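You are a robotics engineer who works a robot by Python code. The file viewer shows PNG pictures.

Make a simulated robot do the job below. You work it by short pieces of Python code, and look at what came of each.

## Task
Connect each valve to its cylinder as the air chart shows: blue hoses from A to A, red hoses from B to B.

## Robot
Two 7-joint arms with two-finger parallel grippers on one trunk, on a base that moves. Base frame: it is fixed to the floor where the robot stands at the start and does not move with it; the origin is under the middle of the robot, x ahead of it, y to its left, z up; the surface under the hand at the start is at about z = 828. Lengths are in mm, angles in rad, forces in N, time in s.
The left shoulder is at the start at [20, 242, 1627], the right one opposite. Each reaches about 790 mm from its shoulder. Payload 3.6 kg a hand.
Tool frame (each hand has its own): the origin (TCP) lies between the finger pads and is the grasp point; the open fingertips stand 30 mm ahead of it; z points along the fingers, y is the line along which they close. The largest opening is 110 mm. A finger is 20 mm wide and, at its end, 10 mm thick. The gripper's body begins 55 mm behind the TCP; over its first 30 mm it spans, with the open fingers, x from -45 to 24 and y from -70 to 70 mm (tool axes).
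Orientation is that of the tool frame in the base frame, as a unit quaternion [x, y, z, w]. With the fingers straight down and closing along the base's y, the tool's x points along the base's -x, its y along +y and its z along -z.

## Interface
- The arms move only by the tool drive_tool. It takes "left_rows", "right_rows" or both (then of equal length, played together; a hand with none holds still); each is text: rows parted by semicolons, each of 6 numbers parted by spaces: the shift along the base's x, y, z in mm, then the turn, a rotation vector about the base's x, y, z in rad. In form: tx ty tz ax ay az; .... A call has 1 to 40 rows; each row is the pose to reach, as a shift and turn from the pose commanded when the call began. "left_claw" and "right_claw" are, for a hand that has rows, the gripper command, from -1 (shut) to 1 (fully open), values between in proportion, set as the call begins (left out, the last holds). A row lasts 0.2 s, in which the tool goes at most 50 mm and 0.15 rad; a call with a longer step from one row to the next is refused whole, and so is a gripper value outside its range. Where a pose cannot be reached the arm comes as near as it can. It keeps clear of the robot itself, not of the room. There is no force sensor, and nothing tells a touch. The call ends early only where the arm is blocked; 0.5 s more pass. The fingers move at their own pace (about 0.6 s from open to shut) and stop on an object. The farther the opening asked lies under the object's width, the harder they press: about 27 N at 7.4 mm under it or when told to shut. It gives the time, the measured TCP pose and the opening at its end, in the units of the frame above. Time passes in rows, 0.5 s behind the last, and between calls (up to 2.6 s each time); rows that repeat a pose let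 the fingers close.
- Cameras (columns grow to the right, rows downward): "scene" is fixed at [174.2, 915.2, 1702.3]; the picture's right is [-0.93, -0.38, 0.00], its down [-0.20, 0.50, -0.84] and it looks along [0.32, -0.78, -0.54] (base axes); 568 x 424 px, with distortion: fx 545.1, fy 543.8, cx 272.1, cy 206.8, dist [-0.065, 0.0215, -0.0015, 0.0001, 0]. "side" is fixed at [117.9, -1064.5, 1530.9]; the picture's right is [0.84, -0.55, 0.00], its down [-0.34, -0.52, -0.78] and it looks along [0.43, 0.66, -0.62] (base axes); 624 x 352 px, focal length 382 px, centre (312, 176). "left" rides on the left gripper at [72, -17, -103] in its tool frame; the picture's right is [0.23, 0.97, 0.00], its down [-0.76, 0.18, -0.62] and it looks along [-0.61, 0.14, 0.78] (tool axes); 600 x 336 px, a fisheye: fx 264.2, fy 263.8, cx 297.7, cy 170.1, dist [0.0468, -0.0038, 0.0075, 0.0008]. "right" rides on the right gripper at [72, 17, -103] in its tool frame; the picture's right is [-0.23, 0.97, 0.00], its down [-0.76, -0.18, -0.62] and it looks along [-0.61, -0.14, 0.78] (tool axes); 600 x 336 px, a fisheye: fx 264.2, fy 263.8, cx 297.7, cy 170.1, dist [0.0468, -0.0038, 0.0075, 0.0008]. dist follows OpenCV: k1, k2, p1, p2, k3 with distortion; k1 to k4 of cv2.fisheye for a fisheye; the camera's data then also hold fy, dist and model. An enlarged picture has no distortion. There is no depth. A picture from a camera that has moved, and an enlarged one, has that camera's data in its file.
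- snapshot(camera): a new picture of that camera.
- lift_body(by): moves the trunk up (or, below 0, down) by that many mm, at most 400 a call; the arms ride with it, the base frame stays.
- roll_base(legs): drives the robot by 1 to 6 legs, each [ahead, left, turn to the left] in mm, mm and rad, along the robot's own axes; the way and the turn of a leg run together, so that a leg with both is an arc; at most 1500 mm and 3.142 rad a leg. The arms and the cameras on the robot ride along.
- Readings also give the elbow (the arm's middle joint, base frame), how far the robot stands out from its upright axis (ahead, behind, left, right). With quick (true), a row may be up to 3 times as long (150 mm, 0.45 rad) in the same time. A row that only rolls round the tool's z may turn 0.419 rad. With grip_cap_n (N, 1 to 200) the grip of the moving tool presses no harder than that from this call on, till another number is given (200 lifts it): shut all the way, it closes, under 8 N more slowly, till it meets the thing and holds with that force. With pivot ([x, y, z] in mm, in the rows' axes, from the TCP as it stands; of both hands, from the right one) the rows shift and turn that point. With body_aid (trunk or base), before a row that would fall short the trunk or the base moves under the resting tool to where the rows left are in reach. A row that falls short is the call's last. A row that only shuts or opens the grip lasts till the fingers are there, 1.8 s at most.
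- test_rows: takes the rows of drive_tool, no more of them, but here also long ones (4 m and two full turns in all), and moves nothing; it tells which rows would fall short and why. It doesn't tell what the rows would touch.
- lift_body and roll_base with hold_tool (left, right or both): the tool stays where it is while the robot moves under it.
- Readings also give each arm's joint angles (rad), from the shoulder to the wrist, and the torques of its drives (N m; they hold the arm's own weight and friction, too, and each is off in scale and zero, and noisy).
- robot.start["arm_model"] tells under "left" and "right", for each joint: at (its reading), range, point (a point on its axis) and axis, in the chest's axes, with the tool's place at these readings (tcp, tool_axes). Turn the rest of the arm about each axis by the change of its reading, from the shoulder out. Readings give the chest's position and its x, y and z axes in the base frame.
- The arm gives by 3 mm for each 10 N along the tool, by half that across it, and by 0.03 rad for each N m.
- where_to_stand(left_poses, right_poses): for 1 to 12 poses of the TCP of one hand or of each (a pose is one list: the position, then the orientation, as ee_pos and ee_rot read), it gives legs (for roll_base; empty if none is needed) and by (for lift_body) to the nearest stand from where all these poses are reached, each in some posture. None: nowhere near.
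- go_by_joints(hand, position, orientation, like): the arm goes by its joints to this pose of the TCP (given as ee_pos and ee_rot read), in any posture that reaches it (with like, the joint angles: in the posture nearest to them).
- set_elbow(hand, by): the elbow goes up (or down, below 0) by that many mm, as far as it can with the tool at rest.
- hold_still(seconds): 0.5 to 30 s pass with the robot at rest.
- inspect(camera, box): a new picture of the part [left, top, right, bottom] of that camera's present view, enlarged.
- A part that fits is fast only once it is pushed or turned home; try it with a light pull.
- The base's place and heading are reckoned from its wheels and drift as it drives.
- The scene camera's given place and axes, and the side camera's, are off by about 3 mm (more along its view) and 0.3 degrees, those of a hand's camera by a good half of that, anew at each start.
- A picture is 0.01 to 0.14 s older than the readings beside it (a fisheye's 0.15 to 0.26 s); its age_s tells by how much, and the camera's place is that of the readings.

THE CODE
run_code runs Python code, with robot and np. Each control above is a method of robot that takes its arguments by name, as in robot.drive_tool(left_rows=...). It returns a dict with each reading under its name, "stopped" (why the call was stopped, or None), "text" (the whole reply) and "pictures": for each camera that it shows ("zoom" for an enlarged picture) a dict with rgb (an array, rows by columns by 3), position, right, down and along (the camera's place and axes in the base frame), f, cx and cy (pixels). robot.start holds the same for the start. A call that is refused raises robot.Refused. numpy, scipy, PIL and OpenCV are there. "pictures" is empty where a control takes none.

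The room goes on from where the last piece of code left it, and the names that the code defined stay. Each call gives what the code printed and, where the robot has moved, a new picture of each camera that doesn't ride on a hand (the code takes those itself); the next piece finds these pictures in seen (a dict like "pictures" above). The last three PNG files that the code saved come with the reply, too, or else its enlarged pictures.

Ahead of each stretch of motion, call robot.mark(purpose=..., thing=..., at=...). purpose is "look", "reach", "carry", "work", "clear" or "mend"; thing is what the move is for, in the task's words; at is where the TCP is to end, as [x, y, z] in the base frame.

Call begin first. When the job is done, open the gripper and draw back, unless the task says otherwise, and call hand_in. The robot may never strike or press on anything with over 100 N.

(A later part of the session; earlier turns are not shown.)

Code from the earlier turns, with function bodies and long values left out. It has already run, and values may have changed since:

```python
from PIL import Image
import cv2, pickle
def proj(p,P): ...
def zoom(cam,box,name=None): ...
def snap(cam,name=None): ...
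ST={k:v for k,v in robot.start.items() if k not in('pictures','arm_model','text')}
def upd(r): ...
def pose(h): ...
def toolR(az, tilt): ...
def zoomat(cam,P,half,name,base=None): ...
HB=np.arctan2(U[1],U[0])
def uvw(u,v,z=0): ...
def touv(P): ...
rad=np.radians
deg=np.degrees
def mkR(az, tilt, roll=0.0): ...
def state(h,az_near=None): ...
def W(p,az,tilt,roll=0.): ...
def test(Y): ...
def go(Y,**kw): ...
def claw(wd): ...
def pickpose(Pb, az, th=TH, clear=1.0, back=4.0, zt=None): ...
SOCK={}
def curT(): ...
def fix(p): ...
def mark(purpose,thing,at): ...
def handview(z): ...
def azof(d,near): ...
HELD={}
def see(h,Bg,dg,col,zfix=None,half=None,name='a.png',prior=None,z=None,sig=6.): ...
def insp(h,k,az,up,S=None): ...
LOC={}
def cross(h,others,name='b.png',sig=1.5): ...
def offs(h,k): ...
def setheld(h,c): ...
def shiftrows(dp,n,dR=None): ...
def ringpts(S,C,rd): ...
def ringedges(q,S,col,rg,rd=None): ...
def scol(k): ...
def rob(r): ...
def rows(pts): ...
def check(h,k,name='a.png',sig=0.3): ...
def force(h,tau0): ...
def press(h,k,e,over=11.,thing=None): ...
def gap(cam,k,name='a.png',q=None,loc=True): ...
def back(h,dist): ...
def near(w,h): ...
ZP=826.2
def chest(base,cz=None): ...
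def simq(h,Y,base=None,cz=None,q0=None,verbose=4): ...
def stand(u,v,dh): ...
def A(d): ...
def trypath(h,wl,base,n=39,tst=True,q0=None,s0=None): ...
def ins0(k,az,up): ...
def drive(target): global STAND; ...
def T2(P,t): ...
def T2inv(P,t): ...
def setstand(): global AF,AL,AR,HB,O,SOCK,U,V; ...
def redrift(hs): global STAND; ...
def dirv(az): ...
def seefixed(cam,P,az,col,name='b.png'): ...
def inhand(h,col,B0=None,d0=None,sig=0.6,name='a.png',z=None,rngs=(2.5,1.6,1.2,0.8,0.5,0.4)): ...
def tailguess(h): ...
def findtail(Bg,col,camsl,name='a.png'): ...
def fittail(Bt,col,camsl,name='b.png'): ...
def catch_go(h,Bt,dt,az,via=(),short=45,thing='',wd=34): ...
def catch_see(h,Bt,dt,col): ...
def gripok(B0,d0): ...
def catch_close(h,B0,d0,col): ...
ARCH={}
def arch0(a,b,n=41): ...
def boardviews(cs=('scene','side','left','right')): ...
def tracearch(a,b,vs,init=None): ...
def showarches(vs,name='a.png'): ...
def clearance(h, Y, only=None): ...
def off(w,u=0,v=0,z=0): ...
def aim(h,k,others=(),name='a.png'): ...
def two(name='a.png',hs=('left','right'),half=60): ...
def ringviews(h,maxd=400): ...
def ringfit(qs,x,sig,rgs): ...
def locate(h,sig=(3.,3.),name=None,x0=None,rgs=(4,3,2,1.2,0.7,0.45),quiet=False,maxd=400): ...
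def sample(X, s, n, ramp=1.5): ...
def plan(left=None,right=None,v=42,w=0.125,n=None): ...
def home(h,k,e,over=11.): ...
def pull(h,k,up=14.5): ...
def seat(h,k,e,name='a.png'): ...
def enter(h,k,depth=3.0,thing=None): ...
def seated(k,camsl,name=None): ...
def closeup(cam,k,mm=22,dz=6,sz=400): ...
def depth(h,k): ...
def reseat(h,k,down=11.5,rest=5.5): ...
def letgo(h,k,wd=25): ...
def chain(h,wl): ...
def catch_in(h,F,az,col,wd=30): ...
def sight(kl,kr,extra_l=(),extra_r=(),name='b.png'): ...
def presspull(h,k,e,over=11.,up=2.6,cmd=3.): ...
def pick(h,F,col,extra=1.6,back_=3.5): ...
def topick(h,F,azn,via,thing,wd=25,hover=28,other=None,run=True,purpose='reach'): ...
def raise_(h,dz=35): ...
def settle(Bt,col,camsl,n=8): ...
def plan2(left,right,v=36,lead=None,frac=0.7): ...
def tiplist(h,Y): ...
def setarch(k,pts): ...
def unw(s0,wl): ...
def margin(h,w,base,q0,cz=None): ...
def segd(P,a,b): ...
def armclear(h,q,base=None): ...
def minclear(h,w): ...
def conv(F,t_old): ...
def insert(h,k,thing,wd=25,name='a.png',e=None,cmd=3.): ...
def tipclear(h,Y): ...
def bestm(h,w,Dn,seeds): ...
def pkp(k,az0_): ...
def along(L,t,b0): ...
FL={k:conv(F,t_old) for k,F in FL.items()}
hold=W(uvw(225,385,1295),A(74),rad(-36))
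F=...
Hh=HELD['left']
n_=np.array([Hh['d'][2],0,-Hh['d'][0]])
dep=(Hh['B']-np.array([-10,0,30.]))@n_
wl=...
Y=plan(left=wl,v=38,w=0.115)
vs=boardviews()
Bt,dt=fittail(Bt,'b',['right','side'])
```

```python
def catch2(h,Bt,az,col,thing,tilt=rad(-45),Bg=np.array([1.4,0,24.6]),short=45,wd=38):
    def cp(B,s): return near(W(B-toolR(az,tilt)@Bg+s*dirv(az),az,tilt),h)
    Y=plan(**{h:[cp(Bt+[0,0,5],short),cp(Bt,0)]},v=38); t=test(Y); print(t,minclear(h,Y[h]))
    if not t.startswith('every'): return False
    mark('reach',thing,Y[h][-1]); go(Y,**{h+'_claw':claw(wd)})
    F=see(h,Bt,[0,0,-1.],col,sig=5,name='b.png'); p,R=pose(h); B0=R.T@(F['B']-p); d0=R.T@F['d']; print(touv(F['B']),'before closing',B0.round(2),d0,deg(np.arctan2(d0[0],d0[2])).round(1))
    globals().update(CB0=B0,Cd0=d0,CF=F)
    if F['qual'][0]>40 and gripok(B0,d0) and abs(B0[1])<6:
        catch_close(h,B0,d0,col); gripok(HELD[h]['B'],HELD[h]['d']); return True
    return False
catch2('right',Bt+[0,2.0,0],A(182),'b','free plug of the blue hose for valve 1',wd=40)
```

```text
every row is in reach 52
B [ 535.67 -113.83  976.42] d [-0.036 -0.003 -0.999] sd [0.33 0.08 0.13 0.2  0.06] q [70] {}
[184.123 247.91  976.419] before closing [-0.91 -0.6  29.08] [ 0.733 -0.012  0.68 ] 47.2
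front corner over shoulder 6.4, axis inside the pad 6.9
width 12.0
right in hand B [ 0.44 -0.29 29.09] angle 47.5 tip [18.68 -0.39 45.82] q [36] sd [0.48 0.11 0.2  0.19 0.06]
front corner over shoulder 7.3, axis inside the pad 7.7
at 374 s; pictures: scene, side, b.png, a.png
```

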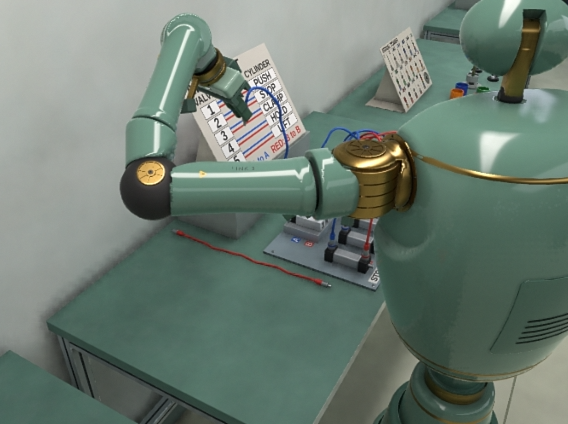

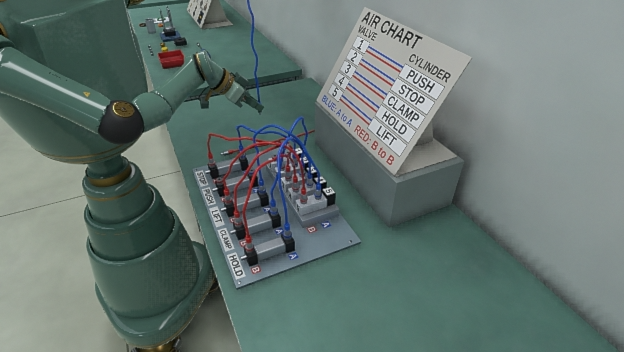

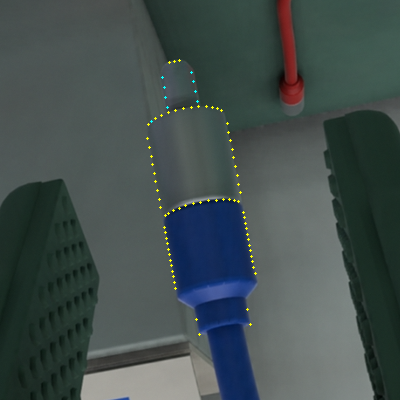

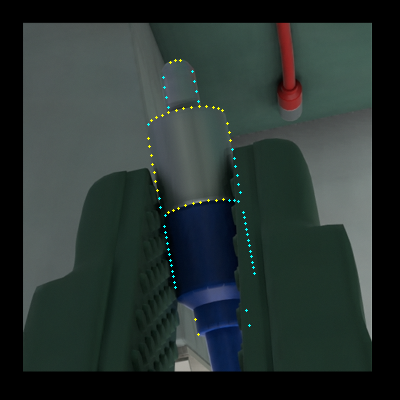

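```python
hl=insp('left','1A',A(60),8); hr=insp('right','PUSH_A',A(182),8); print(touv(hr[:3]),touv(hl[:3]))
tr=hr[4]
wr=chain('right',[W(uvw(112,205,1072),A(182),tr),W(uvw(8,122,1088),A(182),tr),W(uvw(-36,92,1015),A(182),tr),W(uvw(-12,87,950),A(182),tr),off(hr,-28,-1,7),hr])
wl=chain('left',[W(uvw(205,290,1215),A(72),hl[4]),W(uvw(205,200,1110),A(66),hl[4]),off(hl,10,40,65),off(hl,6,12,20),hl])
Y=plan2(wl,wr,v=34); t=test(Y); print(len(Y['left']),t)
def rowclear(h,Y,k): return [int(clearance(h,y)[k].split('(')[0]) for y in Y]
print('L',minclear('left',Y['left']))
for k in ('2B-STOP_B','2A-STOP_A','5B-LIFT_B'): print(k,rowclear('right',Y['right'],k))
print(tipclear('right',Y['right']))
def plugat(h,y): return y[:3]+mkR(*y[3:])@HELD[h]['B']
for a,b in zip(Y['left'],Y['right']):
    pa,pb=touv(plugat('left',a)),touv(plugat('right',b)); print(pa.round(),pb.round(),int(np.linalg.norm((pa-pb)[:2])),int(pa[2]-pb[2]))
o=simq('left',Y['left'],verbose=2); o2=simq('right',Y['right'],verbose=4); print([armclear('right',a[0])[0] for a in o2])
```

```text
[ 70.857  87.647 928.462] [219.229 119.314 947.095]
17 every row is in reach
L 34
2B-STOP_B [85, 89, 95, 100, 94, 81, 60, 47, 33, 23, 14, 28, 34, 4, -12, -12, -11]
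2A-STOP_A [60, 70, 81, 77, 60, 48, 49, 62, 65, 73, 79, 82, 82, 59, 31, 18, 16]
5B-LIFT_B [227, 222, 213, 197, 179, 165, 155, 136, 116, 97, 79, 66, 60, 45, 34, 36, 36]
[105, 97, 89, 74, 55, 41, 38, 34, 11, 16, 21, 29, 49, 65, 69, 72, 73]
[ 217.  357. 1269.] [179. 244. 986.] 119 282
[ 211.  334. 1253.] [ 167.  234. 1013.] 110 239
[ 205.  311. 1234.] [ 151.  220. 1039.] 105 195
[ 200.  287. 1214.] [ 128.  201. 1054.] 112 160
[ 198.  265. 1193.] [ 103.  181. 1060.] 127 133
[ 196.  244. 1171.] [  77.  160. 1064.] 145 106
[ 195.  223. 1149.] [  51.  139. 1067.] 166 81
[ 195.  203. 1125.] [  25.  119. 1067.] 189 58
[ 195.  185. 1100.] [   3.  106. 1046.] 207 54
[ 199.  171. 1074.] [ -11.   97. 1017.] 221 56
[ 206.  160. 1046.] [-14.  91. 985.] 230 60
[ 214.  151. 1018.] [ -5.  89. 953.] 227 65
[218. 138. 990.] [ 14.  87. 927.] 210 63
[217. 122. 964.] [ 47.  87. 919.] 173 45
[212. 108. 941.] [ 76.  87. 913.] 138 28
[209. 101. 931.] [ 89.  88. 909.] 120 21
[208. 100. 928.] [ 92.  88. 908.] 116 19
  0 [ 1.62  1.5  -1.04  1.99  2.68 -1.8   0.06] err 0.1 elbow uvz [ 155.  720. 1307.]
  8 [ 1.29  1.08 -1.23  1.88  2.12 -1.16 -0.26] err 0.0 elbow uvz [ 208.  609. 1243.]
  16 [ 1.05  0.65 -1.26  1.27  2.08 -1.06 -0.77] err 0.0 elbow uvz [ 190.  496. 1154.]
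  max err 0.1 min elbow bend 1.27 max |j5,j6,j7| [2.68 1.8  0.77]
  0 [ 1.06 -0.1  -1.49  1.55  0.76 -1.34  1.29] err 0.2 elbow uvz [-186.   38. 1126.]
  4 [ 1.11  0.2  -1.38  2.02  0.94 -1.59  1.39] err 0.0 elbow uvz [-240.  -40. 1142.]
  8 [ 1.02  0.63 -1.35  2.35  0.91 -1.46  1.3 ] err 0.0 elbow uvz [-360. -100. 1143.]
  12 [ 0.82  0.63 -1.44  2.07  0.54 -1.07  1.11] err 0.0 elbow uvz [-388.  -76. 1100.]
  16 [ 0.9   0.42 -1.45  1.75  0.59 -0.97  1.03] err 0.0 elbow uvz [-321.  -54. 1095.]
  max err 0.2 min elbow bend 1.55 max |j5,j6,j7| [0.99 1.59 1.39]
[103, 119, 138, 146, 148, 153, 162, 173, 169, 158, 142, 119, 92, 59, 30, 16, 14]
at 374 s; pictures: scene, side
```

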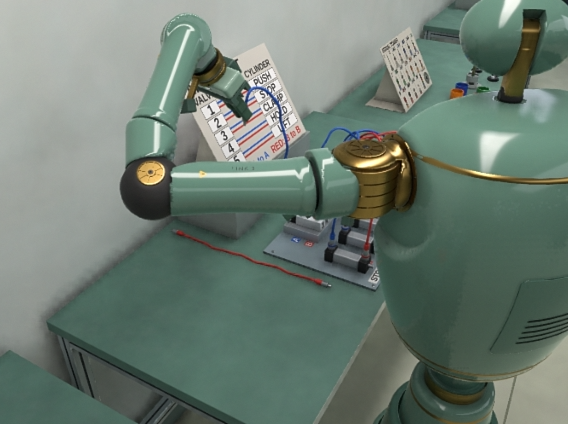

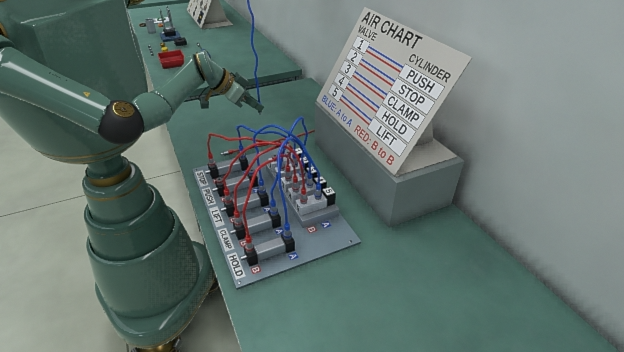

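```python
wr=chain('right',[W(uvw(110,205,1074),A(182),tr),W(uvw(0,120,1092),A(182),tr),W(uvw(-45,92,1018),A(182),tr),W(uvw(-18,87,950),A(182),tr),off(hr,-30,-1,7),hr])
wl=chain('left',[W(uvw(225,310,1215),A(72),hl[4]),W(uvw(213,205,1115),A(66),hl[4]),off(hl,8,38,68),off(hl,6,12,20),hl])
Y=plan2(wl,wr,v=30); t=test(Y); print(len(Y['left']),t,tipclear('right',Y['right']),minclear('left',Y['left']))
print([int(np.linalg.norm((plugat('left',a)-plugat('right',b))[:2])) for a,b in zip(Y['left'],Y['right'])])
if t.startswith('every'):
    mark('carry','blue hose from valve 1 A to PUSH A',hr); go(Y)
    print(ST['left_grip_width'],ST['right_grip_width'])
    for h in('left','right'): locate(h,sig=(5,6),rgs=(6,4,3,2,1.2,0.7,0.45))
    sight('1A','PUSH_A',extra_l=(),extra_r=()); two(); zoomat('side',uvw(100,80,980),70,'c')
```

```text
20 every row is in reach [105, 98, 92, 83, 68, 53, 43, 42, 41, 27, 18, 26, 29, 31, 44, 55, 69, 70, 72, 73] 34
[122, 118, 119, 125, 138, 154, 168, 183, 200, 216, 229, 240, 242, 236, 223, 196, 165, 135, 119, 116]
11.7 11.9
left rings {'1A': 23, '1B': 23, 'STOP_A': 23, '2A': 23, 'PUSH_A': 23, '3A': 16, 'STOP_B': 23, '4A': 11, 'LIFT_A': 23} top 0.73 corr [-1.2  0.2 -1.4 -0.3 -0.8  0.9] sd [0.04 0.04 0.03]
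right rings {'PUSH_A': 23, 'STOP_A': 23, 'LIFT_A': 23, '3B': 23, 'CLAMP_A': 23, '4B': 14, '3A': 18, '5B': 23, '4A': 23} top 0.70 corr [-0.5 -0.2 -3.7  0.2 -0.1 -0.3] sd [0.05 0.04 0.03]
left in hand B [-3.88 -0.01 28.97] angle 42.6 tip [12.87 -0.07 47.18] q [29] sd [0.27 0.44 0.21 0.06 0.18]
left ['right'] B [-3.84  0.01 28.88] angle 42.6 tip [12.91 -0.04 47.1 ] q [26, 0] sd [0.35 0.6  0.28 0.07 0.22]
  keeping own view
left 1A tip-socket xyz [-2.56  1.17  7.95] toward camera -0.65 sideways 2.74 lean deg [-0.2 -0.1]
right in hand B [ 0.58 -0.31 28.64] angle 46.9 tip [18.65 -0.34 45.56] q [31] sd [0.47 0.11 0.17 0.18 0.06]
right ['left'] B [ 0.87 -0.22 27.87] angle 45.8 tip [18.6  -0.28 45.13] q [30, 47] sd [0.05 0.03 0.02 0.06 0.05]
right PUSH_A tip-socket xyz [-2.19  1.26  7.87] toward camera 2.32 sideways -1.01 lean deg [ 2.2 -0.3]
at 379 s; pictures: scene, side, b.png, a.png, c.png
```

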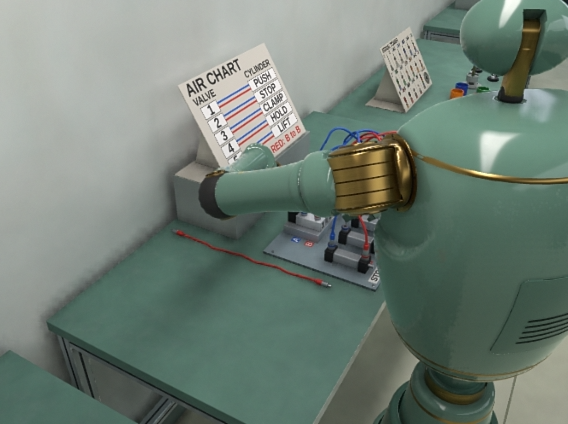

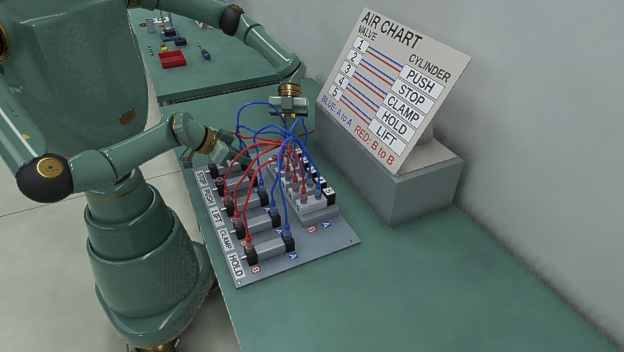

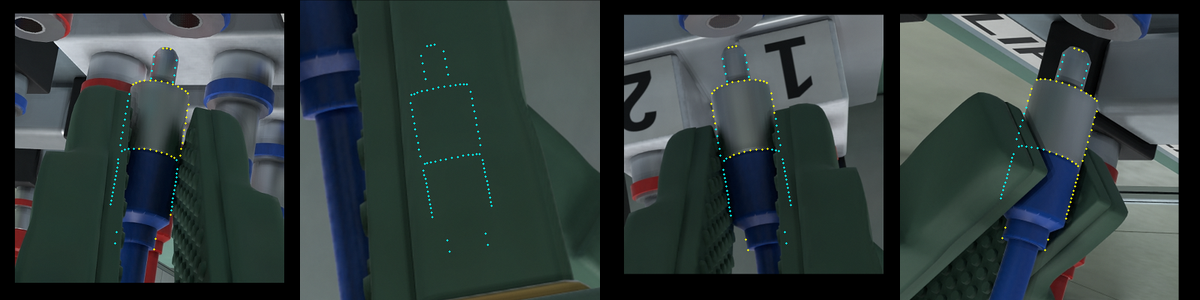

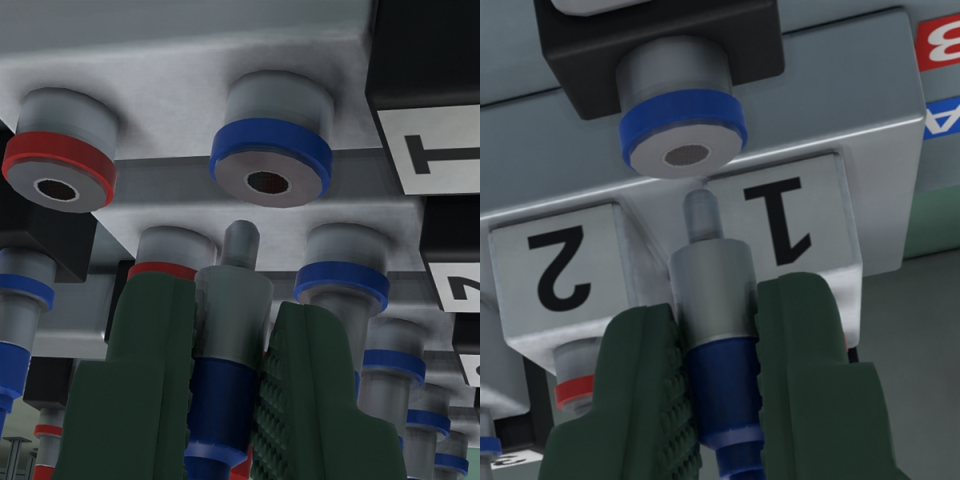

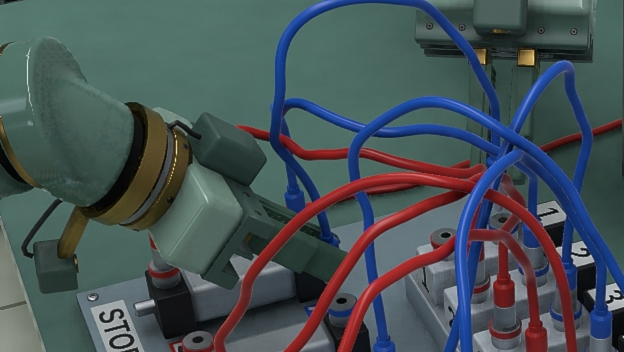

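```python
ok=insert('right','PUSH_A','blue hose plug into PUSH A')
```

```text
right PUSH_A tip-socket xyz [-2.19  1.26  7.87] toward camera 2.32 sideways -1.01 lean deg [ 2.2 -0.3]
right PUSH_A tip-socket xyz [ 0.04 -0.04 -1.08] toward camera -0.04 sideways 0.04 lean deg [ 0.  -0.2]
force [ 2.8 -0.2 -4.1]
right PUSH_A gap -0.13 q [8] sd 0.04
   by hand -0.29 force [-3.2  0.1  6.6]
right PUSH_A gap -0.11 q [9] sd 0.03
   by hand -0.28 force [-2.8 -1.3  2. ]
right PUSH_A gap -0.30 q [28] sd 0.03
PUSH_A FAST
at 383 s; pictures: scene, side, a.png
```

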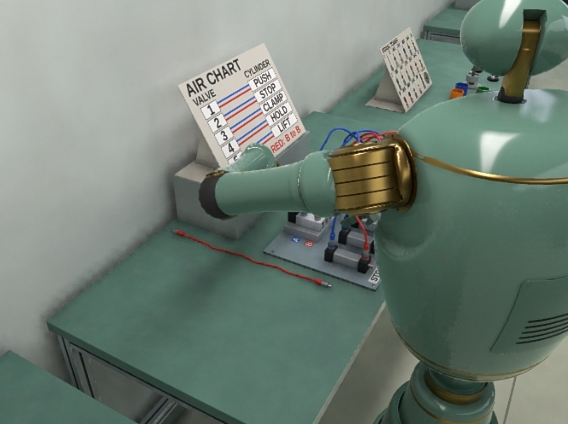

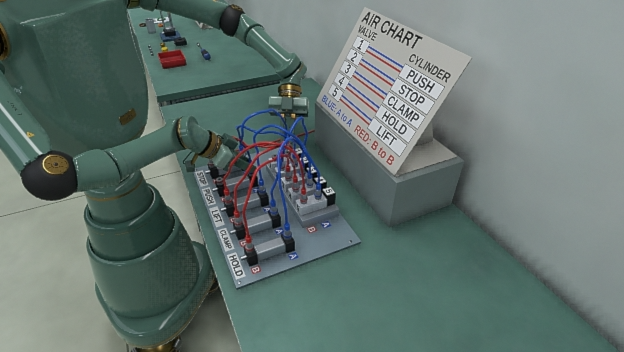

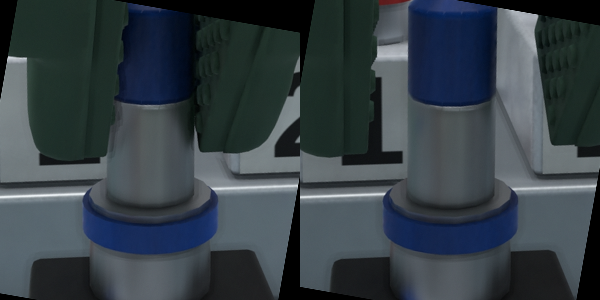

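```python
def second(h,k,thing,others):
    o='right' if h=='left' else 'left'
    H0=dict(HELD[h]); locate(h,x0=LOC[h]); locate(o,x0=LOC[o],quiet=True); inhand(h,H0['col'],sig=1.0,name=None); m=dict(HELD[h]); c=cross(h,others,name='b.png'); print(H0['tip'],c['tip'])
    if max(c['F']['qual'][1:])>=18 and np.linalg.norm(c['tip']-m['tip'])<1.0: setheld(h,c)
    else: HELD[h]['tip']=HELD[h]['tip']+[0.04,0,-0.25]; HELD[h]['B']=HELD[h]['B']+[0.1,0,-0.3]
    gripok(HELD[h]['B'],HELD[h]['d'])
    if np.linalg.norm(HELD[h]['tip']-H0['tip'])<1.3: return insert(h,k,thing)
ok=second('left','1A','blue hose plug into valve 1 A',['right'])
```

```text
left rings {'1A': 23, '1B': 23, 'STOP_A': 23, '2A': 23, 'PUSH_A': 23, '3A': 16, 'STOP_B': 23, '4A': 13, 'LIFT_A': 23} top 0.78 corr [ 0.1 -0.7 -1.2 -0.3 -0.6  1. ] sd [0.04 0.04 0.03]
left in hand B [-3.86  0.01 28.87] angle 42.6 tip [12.89 -0.06 47.1 ] q [28] sd [0.27 0.44 0.21 0.06 0.18]
left ['right'] B [-3.68  0.07 28.51] angle 42.5 tip [13.03  0.13 46.77] q [24, 6] sd [0.08 0.11 0.06 0.06 0.11]
[12.873 -0.067 47.179] [13.031  0.133 46.768]
front corner over shoulder 4.6, axis inside the pad 5.6
left 1A tip-socket xyz [-2.18  1.19  7.91] toward camera -0.40 sideways 2.45 lean deg [-0.3 -0.1]
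left 1A tip-socket xyz [ 0.03  0.14 -1.31] toward camera 0.13 sideways 0.06 lean deg [-0.3 -0.1]
force [ 0.6 -1.5 -3.1]
left 1A gap -0.22 q [7] sd 0.04
   by hand -0.28 force [1.3 0.6 7.5]
left 1A gap -0.28 q [7] sd 0.04
   by hand -0.26 force [ 1.6 -0.3  0.9]
left 1A gap -0.32 q [29] sd 0.04
1A FAST
at 388 s; pictures: scene, side, b.png, a.png
```

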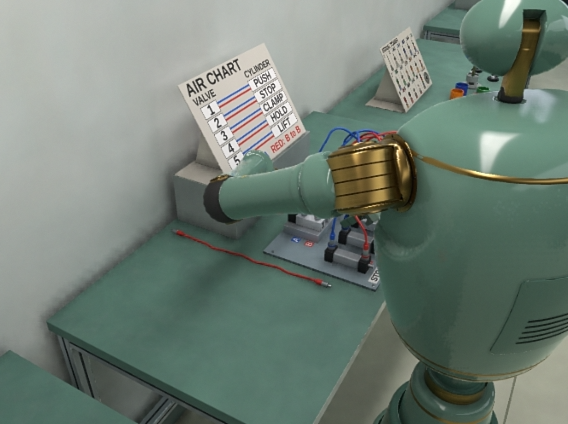

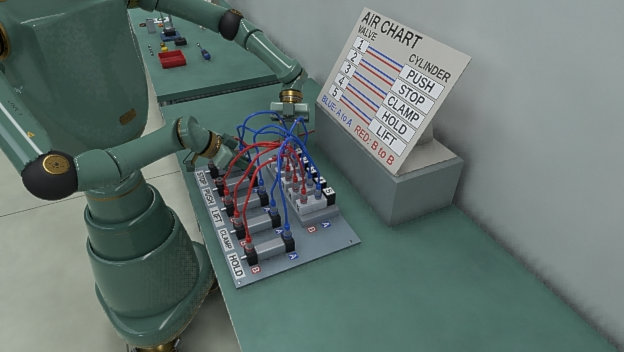

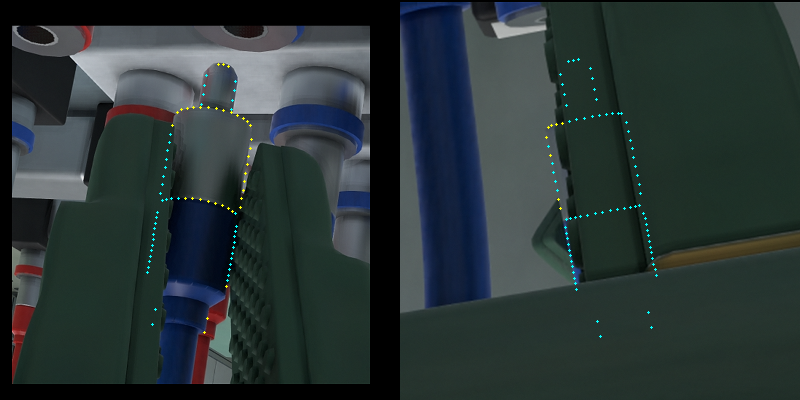

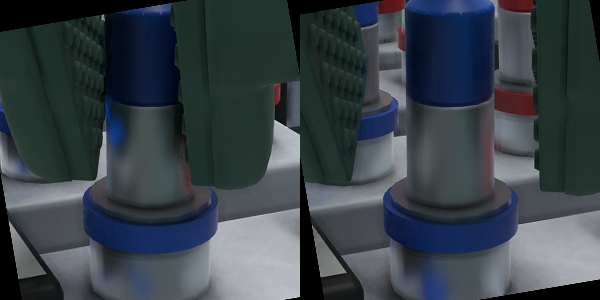

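```python
z=snap('scene'); q=fix(z)
FRn=seefixed('scene',FL['R5near']['B'],A(180),'r',name='a.png'); FRf=seefixed('scene',FL['R5far']['B'],A(0),'r',name=None)
zz=zoom('scene',[160,160,280,250],'b'); 
Dn=ST['robot x, y, heading']
pkn=pickpose(FRn['B'],azof(FRn['d'],A(180)),zt=819); pkf=pickpose(FRf['B'],azof(FRf['d'],A(0)),zt=819)
for j7 in (0.5,1.5,2.5):
  for j5 in (1.5,2.4):
    m,qq=margin('left',pkn,Dn,np.array([1.0,0.6,-1.2,1.4,j5,-2.0,j7])); print(round(m,2),qq.round(2),armclear('left',qq))
print(margin('left',pkf,Dn,np.array([0.99,0.7,-1.4,0.8,0.35,-0.82,-1.2])))
print(ST['left_joint angles'])
```

```text
scene [ 69.9 274.6 826.2] az 178.7 [47]
scene [510.2 276.7 826.2] az -2.8 [47]
0.5 [ 0.75  0.61 -1.16  1.23  2.36 -1.85  1.7 ] (102, array([ 149.,  519., 1090.]), array([236., 271., 969.]))
0.51 [ 0.7   0.59 -1.07  1.23  2.33 -1.91  1.74] (102, array([ 141.,  521., 1081.]), array([236., 271., 969.]))
0.49 [ 0.76  0.62 -1.18  1.23  2.37 -1.83  1.69] (102, array([ 151.,  519., 1092.]), array([236., 271., 969.]))
0.52 [ 0.72  0.6  -1.1   1.23  2.34 -1.89  1.73] (102, array([ 144.,  520., 1084.]), array([236., 271., 969.]))
0.5 [ 0.7   0.59 -1.05  1.23  2.33 -1.92  1.75] (102, array([ 140.,  521., 1080.]), array([236., 271., 969.]))
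0.5 [ 0.74  0.61 -1.15  1.23  2.36 -1.86  1.71] (102, array([ 148.,  520., 1088.]), array([236., 271., 969.]))
(np.float64(0.1729391413814697), array([ 1.009,  0.47 , -1.424,  0.573,  0.466, -0.773, -1.337]))
[1.059, 0.637, -1.318, 1.213, 2.126, -1.004, -0.85]
at 388 s; pictures: a.png, b.png
```

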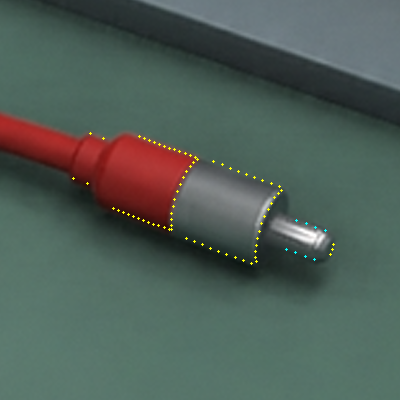

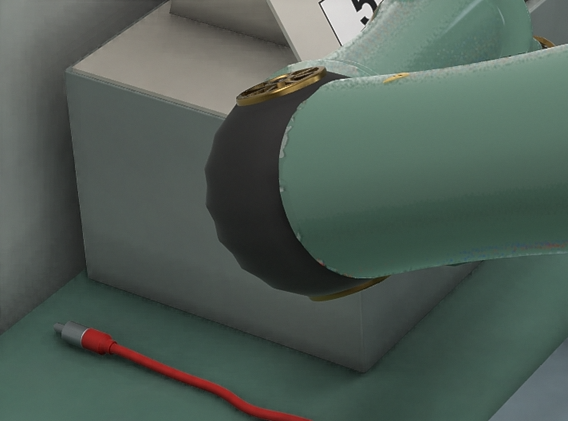

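```python
s=state('right'); print(touv(s[:3]),deg(s[3]-HB),deg(s[4]))
wr0=chain('right',[off(s,-26,-1,14),W(uvw(-20,86,945),s[3],s[4]),W(uvw(-48,92,1015),s[3],rad(-44)),W(uvw(-20,110,1100),s[3],rad(-42))])
via=[back('left',60),W(uvw(235,245,1020),A(95),rad(-8)),W(uvw(155,285,950),A(150),rad(30))]
topick('left',FRn,A(180),via,'red hose for valve 1',other=dict(right=wr0),run=False)
pk=pickpose(FRn['B'],azof(FRn['d'],A(180)),zt=819)
Y=plan(left=chain('left',via+[pk+[0,0,28,0,0,0]]),right=wr0); o=simq('left',Y['left']); o2=simq('right',Y['right'],verbose=2); print(np.array([touv(y[:3]) for y in Y['right']]).round().tolist())
wl=chain('left',via+[pk,W(uvw(160,300,1010),A(165),rad(27)),W(uvw(215,345,1160),A(120),rad(-8)),hold]); Y=plan(left=wl,n=40); print(test(Y)); o=simq('left',Y['left'],verbose=8)
```

```text
[ 73.849  86.018 911.3  ] 182.04402925398003 -45.72233153671513
26 every row is in reach {'4B-HOLD_B': '228(row 0,fing) end 265', '3A-CLAMP_A': '165(row 0,fing) end 217', '3B-CLAMP_B': '182(row 0,fing) end 215', '5B-LIFT_B': '245(row 22,body) end 245', '4A-HOLD_A': '215(row 0,fing) end 266', '5A-LIFT_A': '207(row 0,fing) end 216', '2B-STOP_B': '97(row 22,fing) end 97', '2A-STOP_A': '47(row 22,body) end 47'}
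  0 [ 1.07  0.67 -1.31  1.24  2.14 -1.02 -0.84] err 0.2 elbow uvz [ 191.  499. 1157.]
  6 [ 1.39  0.98 -1.55  1.78  1.8  -1.25  0.17] err 0.0 elbow uvz [ 216.  574. 1243.]
  12 [ 1.57  0.85 -1.78  1.75  2.04 -1.69  1.01] err 0.0 elbow uvz [ 223.  530. 1271.]
  18 [ 1.49  0.73 -1.92  1.56  2.41 -1.69  1.44] err 0.0 elbow uvz [ 219.  497. 1246.]
  25 [ 1.19  0.68 -1.86  1.33  2.68 -1.45  1.45] err 0.0 elbow uvz [ 198.  499. 1172.]
  max err 0.2 min elbow bend 1.24 max |j5,j6,j7| [2.68 1.73 1.49]
  0 [ 0.91  0.41 -1.49  1.71  0.61 -0.94  1.03] err 0.0 elbow uvz [-316.  -54. 1096.]
  12 [ 0.88  0.72 -1.45  2.25  0.66 -1.21  1.18] err 0.0 elbow uvz [-404.  -93. 1120.]
  25 [ 1.19  0.58 -1.34  2.37  1.2  -1.63  1.41] err 0.0 elbow uvz [-330. -110. 1179.]
  max err 0.2 min elbow bend 1.71 max |j5,j6,j7| [1.2  1.63 1.41]
[[71.0, 86.0, 913.0], [62.0, 85.0, 919.0], [51.0, 85.0, 924.0], [41.0, 85.0, 928.0], [30.0, 85.0, 931.0], [18.0, 85.0, 933.0], [7.0, 85.0, 935.0], [-4.0, 85.0, 938.0], [-15.0, 86.0, 942.0], [-24.0, 86.0, 949.0], [-30.0, 87.0, 958.0], [-36.0, 88.0, 968.0], [-40.0, 89.0, 979.0], [-44.0, 89.0, 989.0], [-46.0, 90.0, 1001.0], [-48.0, 92.0, 1012.0], [-48.0, 93.0, 1023.0], [-47.0, 95.0, 1034.0], [-45.0, 97.0, 1045.0], [-42.0, 99.0, 1056.0], [-39.0, 102.0, 1067.0], [-34.0, 104.0, 1077.0], [-29.0, 106.0, 1087.0], [-23.0, 109.0, 1095.0], [-21.0, 110.0, 1099.0], [-20.0, 110.0, 1100.0]]
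every row is in reach
  0 [ 1.07  0.67 -1.31  1.25  2.14 -1.02 -0.84] err 0.0 elbow uvz [ 192.  500. 1158.]
  4 [ 1.32  0.98 -1.5   1.74  1.84 -1.14 -0.07] err 0.1 elbow uvz [ 213.  577. 1233.]
  9 [ 1.56  0.88 -1.73  1.78  1.96 -1.63  0.84] err 0.0 elbow uvz [ 222.  540. 1269.]
  14 [ 1.54  0.76 -1.91  1.63  2.32 -1.71  1.37] err 0.0 elbow uvz [ 221.  503. 1259.]
  19 [ 1.22  0.66 -1.88  1.3   2.63 -1.5   1.43] err 0.0 elbow uvz [ 199.  488. 1177.]
  24 [ 1.67  0.91 -1.94  1.77  2.44 -1.64  1.69] err 0.0 elbow uvz [ 222.  551. 1288.]
  29 [ 1.91  1.15 -1.81  2.08  2.25 -1.84  1.41] err 0.0 elbow uvz [ 205.  624. 1327.]
  34 [ 2.01  1.45 -1.56  2.16  2.34 -1.76  0.6 ] err 0.0 elbow uvz [ 163.  708. 1317.]
  39 [ 2.06  1.52 -1.47  1.97  2.71 -1.81  0.04] err 0.0 elbow uvz [ 150.  726. 1314.]
  max err 0.1 min elbow bend 1.25 max |j5,j6,j7| [2.71 1.84 1.69]
at 388 s; pictures: scene, side
```

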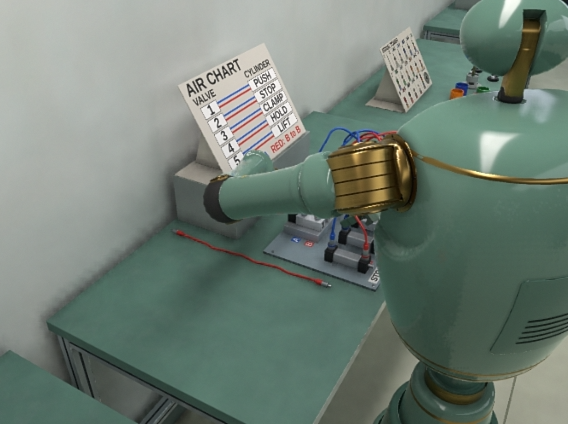

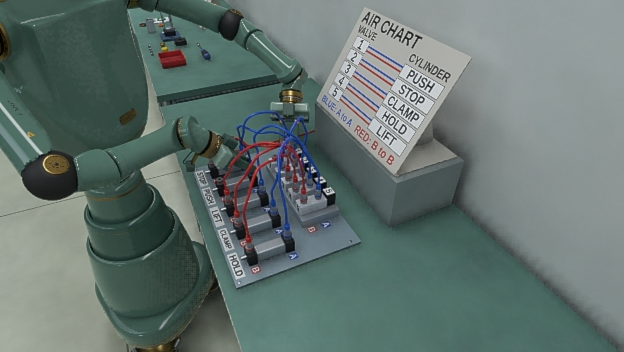

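```python
ok=topick('left',FRn,A(180),via,'red hose for valve 1',other=dict(right=wr0))
if ok:
    F=see('left',FRn['B'],FRn['d'],'r',zfix=ZP,sig=3.); print(touv(F['B']),deg(azof(F['d'],A(180))-HB))
    Image.fromarray(np.hstack([np.asarray(snap(h)['rgb']).astype(np.uint8) for h in('left','right')])).save('b.png')
```

```text
26 every row is in reach {'4B-HOLD_B': '228(row 0,fing) end 265', '3A-CLAMP_A': '165(row 0,fing) end 217', '3B-CLAMP_B': '182(row 0,fing) end 215', '5B-LIFT_B': '245(row 22,body) end 245', '4A-HOLD_A': '215(row 0,fing) end 266', '5A-LIFT_A': '207(row 0,fing) end 216', '2B-STOP_B': '97(row 22,fing) end 97', '2A-STOP_A': '47(row 22,body) end 47'}
B [424.59 -72.75 824.66] d [-0.989  0.148 -0.03 ] sd [0.17 0.07 0.46 0.2  0.12] q [65] {}
[ 68.33  272.781 824.665] 179.66187314590826
at 393 s; pictures: scene, side, a.png, b.png
```

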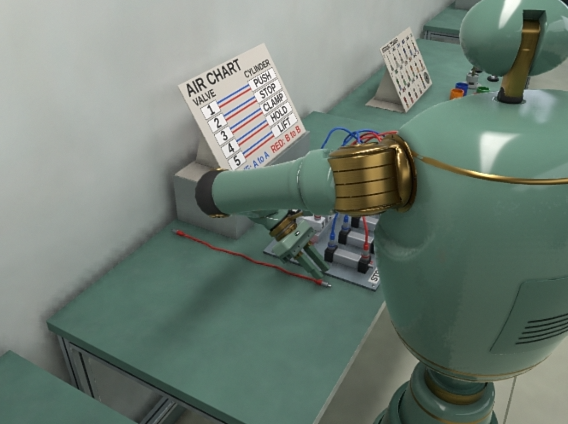

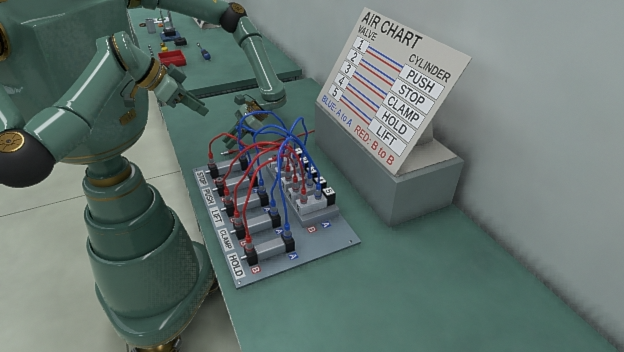

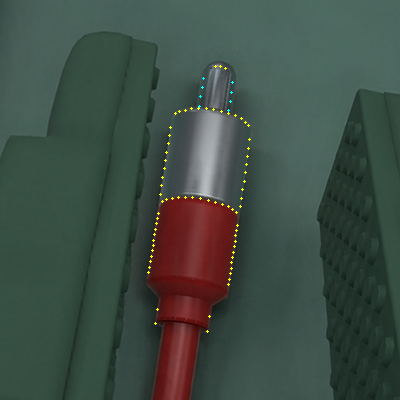

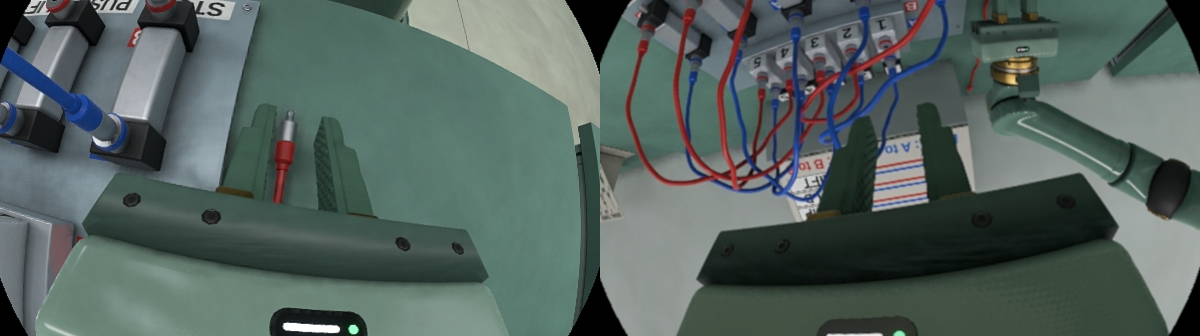

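```python
F2=pick('left',F,'r',extra=0.9,back_=3.2)
Hh=HELD['left']; n_=np.array([Hh['d'][2],0,-Hh['d'][0]]); dep=(Hh['B']-np.array([-10,0,30.]))@n_
if 11.3<ST['left_grip_width']<13 and dep>3.6:
    mark('carry','red hose for valve 1',hold); ok=raise_('left'); print(ok)
vs=boardviews()
for k in (('2B','STOP_B'),('2A','STOP_A'),('1A','PUSH_A')):
    P=tracearch(*k,vs); print(np.array([touv(p) for p in P[::4]]).round().astype(int).tolist())
showarches([vs[1],vs[3]],name='c.png')
```

```text
touch force [ -2.8  -3.5 -13.1] corner z 820.1 asked 816.8
expected [-2.56 -1.05 31.83] width 11.9
left in hand B [-1.8   0.03 32.07] angle 37.8 tip [13.36  0.06 51.64] q [18] sd [0.4  0.14 0.62 0.37 0.21]
front corner over shoulder 9.4, axis inside the pad 5.2
width 11.9
left in hand B [-5.12  0.17 29.87] angle 38.2 tip [10.17  0.18 49.33] q [35] sd [0.23 0.11 0.53 0.15 0.09]
front corner over shoulder 5.6, axis inside the pad 3.9
False
[[168, 50, 931], [159, 49, 970], [138, 33, 998], [106, 15, 1013], [68, 20, 1020], [42, 50, 1021], [35, 87, 1012], [35, 122, 993], [27, 152, 972], [9, 172, 945], [0, 176, 910]]
[[208, 50, 931], [202, 42, 968], [182, 28, 998], [151, 21, 1020], [116, 30, 1032], [87, 56, 1032], [74, 91, 1021], [73, 126, 1004], [81, 155, 980], [89, 173, 948], [92, 176, 910]]
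[[208, 100, 931], [202, 94, 970], [188, 83, 1007], [172, 66, 1039], [151, 46, 1068], [117, 42, 1082], [87, 57, 1062], [92, 68, 1027], [101, 72, 988], [95, 79, 949], [92, 88, 911]]
at 396 s; pictures: scene, side, a.png, c.png
```

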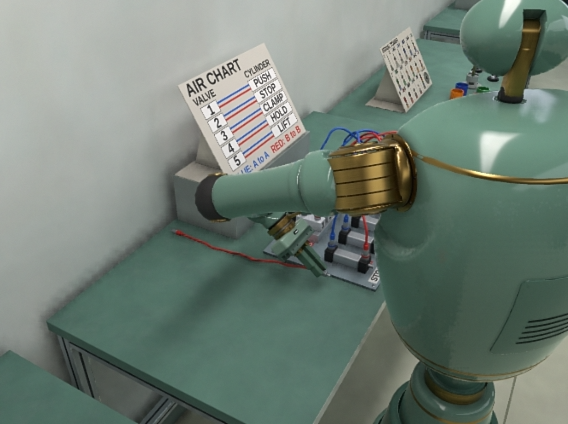

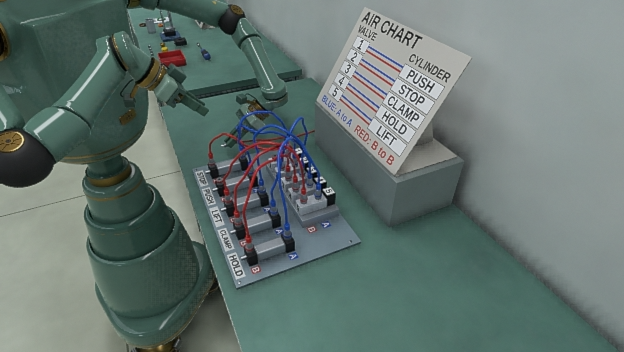

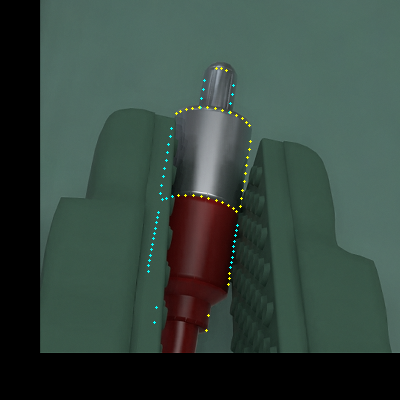

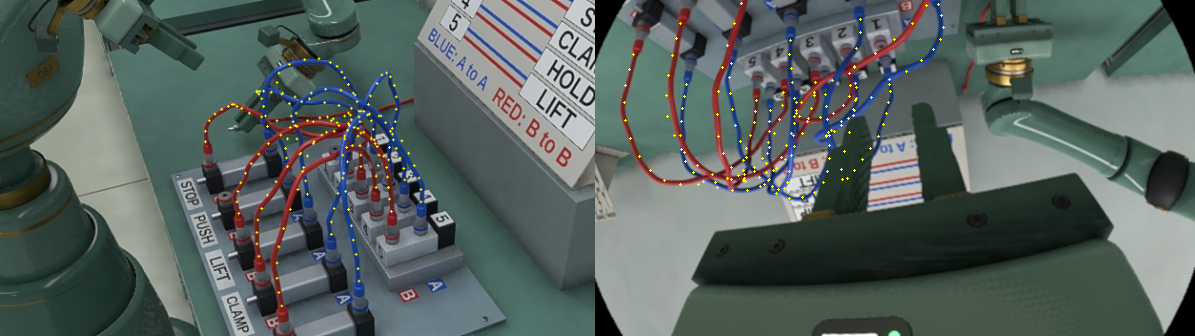

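```python
inhand('left','r',sig=3,name=None); gripok(HELD['left']['B'],HELD['left']['d'])
setarch(('2B','STOP_B'),[(168,50,931),(160,46,972),(135,45,1000),(100,62,1010),(68,95,1008),(45,130,998),(22,160,978),(5,174,945),(0,176,911)])
setarch(('1A','PUSH_A'),[(208,100,931),(202,94,972),(188,83,1010),(165,64,1048),(128,48,1078),(88,58,1062),(74,75,1015),(85,85,960),(92,88,911)])
for k in (('2B','STOP_B'),('1A','PUSH_A')):
    P=tracearch(*k,vs); print(np.array([touv(p) for p in P[::4]]).round().astype(int).tolist())
zs=zoomat('side',uvw(100,80,980),60,None); zr=zoom('right',[170,0,360,190],None)
ims=[]
for z_,q_ in ((zs,fix(zs)),(zr,handview(zr))):
    im=np.asarray(z_['rgb']).astype(np.uint8).copy()
    for k,c_ in ((('2B','STOP_B'),(255,255,0)),(('1A','PUSH_A'),(0,255,255)),(('2A','STOP_A'),(0,255,0))):
        for u in proj(q_,T2(ARCH[k],curT())): cv2.circle(im,tuple(np.round(u).astype(int).tolist()),2,c_,-1)
    ims.append(cv2.resize(im,(int(im.shape[1]*480/im.shape[0]),480),interpolation=cv2.INTER_AREA))
Image.fromarray(np.hstack(ims)).save('a.png')
```

```text
left in hand B [-5.11  0.16 29.86] angle 38.1 tip [10.17  0.17 49.33] q [35] sd [0.24 0.12 0.56 0.15 0.09]
front corner over shoulder 5.6, axis inside the pad 3.9
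[[168, 50, 931], [159, 49, 970], [138, 33, 998], [106, 15, 1013], [68, 20, 1020], [42, 50, 1021], [35, 87, 1012], [35, 122, 993], [27, 152, 972], [9, 172, 945], [0, 176, 910]]
[[208, 100, 931], [211, 91, 968], [197, 79, 1002], [176, 71, 1034], [152, 58, 1063], [119, 48, 1077], [85, 58, 1063], [70, 72, 1030], [69, 81, 989], [79, 86, 950], [92, 88, 911]]
at 396 s; pictures: a.png
```

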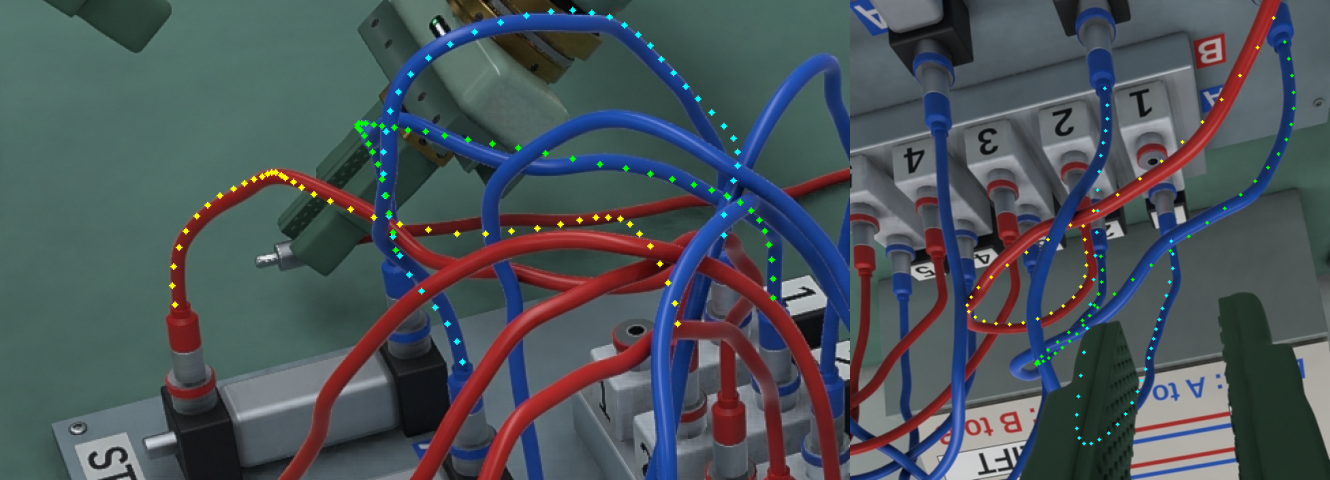

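```python
setarch(('2B','STOP_B'),[(168,50,931),(160,44,965),(130,35,985),(95,55,985),(70,88,990),(45,122,992),(25,154,974),(8,172,945),(0,176,911)])
wl=chain('left',[W(uvw(170,300,1010),A(165),rad(27)),W(uvw(225,345,1160),A(120),rad(-8)),hold]); wr=chain('right',[W(uvw(20,170,1110),A(183),rad(-40)),W(uvw(55,215,1095),A(183),rad(-40))])
Y=plan(left=wl,v=38,w=0.12); n=len(Y['left']); Yr=plan(right=wr,n=n//2)['right']; Y['right']=np.r_[np.repeat([state('right',wr[0][3])],n-len(Yr),0),Yr]
t=test(Y); print(n,t,minclear('left',Y['left']),minclear('right',Y['right']))
if t.startswith('every'):
    go(Y); print(ST['left_grip_width']); upd(robot.hold_still(seconds=1.5)); inhand('left','r',sig=1.5,name=None); gripok(HELD['left']['B'],HELD['left']['d'])
    Bt=findtail(tailguess('left')-22*dirv(state('left')[3]),'r',['right','side'])
    Image.fromarray(np.hstack([np.asarray(snap(h)['rgb']).astype(np.uint8) for h in('left','right')])).save('b.png')
```

```text
23 every row is in reach 55 74
11.9
left in hand B [-3.81  0.   27.95] angle 40.6 tip [12.28 -0.12 46.75] q [25] sd [0.21 0.61 0.34 0.08 0.2 ]
front corner over shoulder 4.5, axis inside the pad 6.0
tail [188.  237.6 985. ] guess [185. 243. 984.] res [0.3 0.3]
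at 406 s; pictures: scene, side, a.png, b.png
```

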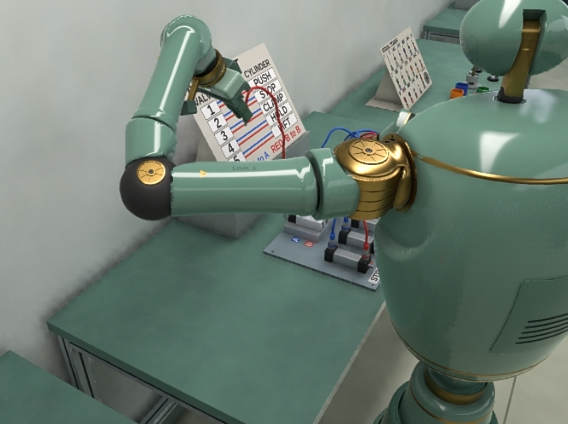

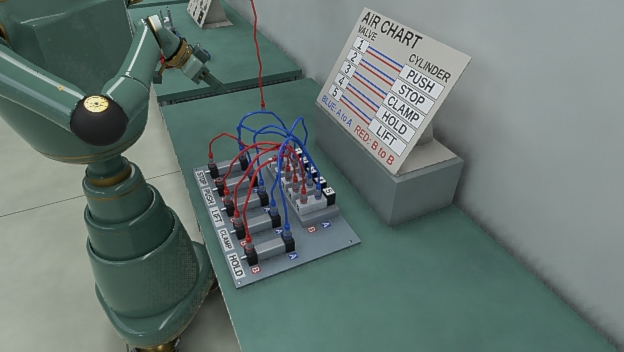

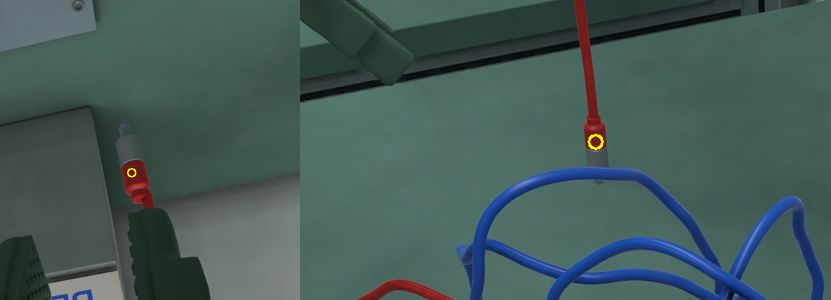

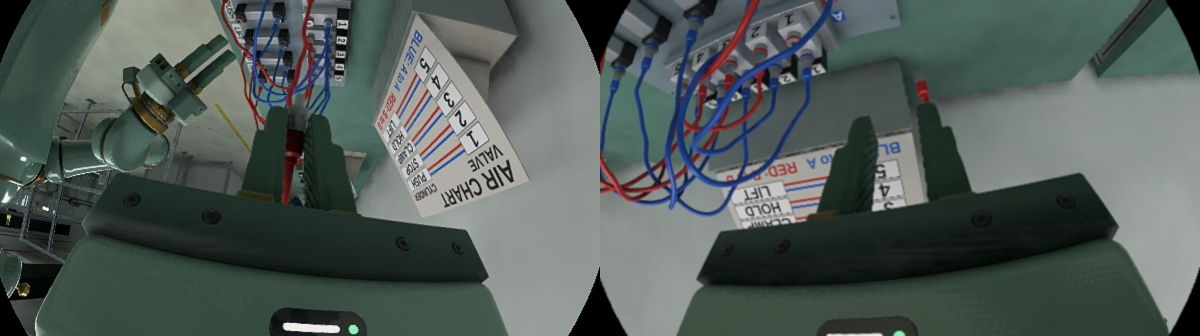

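```python
B1=Bt.copy(); Bt=findtail(Bt,'r',['right','side'],name='c.png'); Bt,dt=fittail(Bt,'r',['right','side'],name=None or 'c.png')
Bm=Bt.copy(); Bm[:2]=(Bt[:2]*2+B1[:2])/3
print(touv(Bm))
ok=catch2('right',Bm,A(180),'r','free plug of the red hose for valve 1',tilt=rad(-39),Bg=np.array([1.8,0,23.2]),wd=42)
```

```text
tail [188.9 240.8 983.3] guess [188. 238. 985.] res [0.3 0.3]
tail [189.1 241.3 980.8] [-0.003 -0.019 -1.   ] [0.4 0.4] [70, 52]
[188.706 240.043 980.801]
every row is in reach 53
B [ 542.31 -119.5   978.65] d [-0.018 -0.011 -1.   ] sd [0.3  0.07 0.16 0.16 0.06] q [63] {}
[191.505 243.242 978.648] before closing [ 0.9   3.18 25.66] [ 0.645 -0.011  0.764] 40.2
front corner over shoulder 5.8, axis inside the pad 11.1
width 12.3
right in hand B [ 1.58 -0.18 25.99] angle 39.8 tip [17.41 -0.11 45.01] q [30] sd [0.49 0.14 0.26 0.18 0.06]
front corner over shoulder 6.5, axis inside the pad 11.5
at 408 s; pictures: scene, side, c.png, b.png, a.png
```

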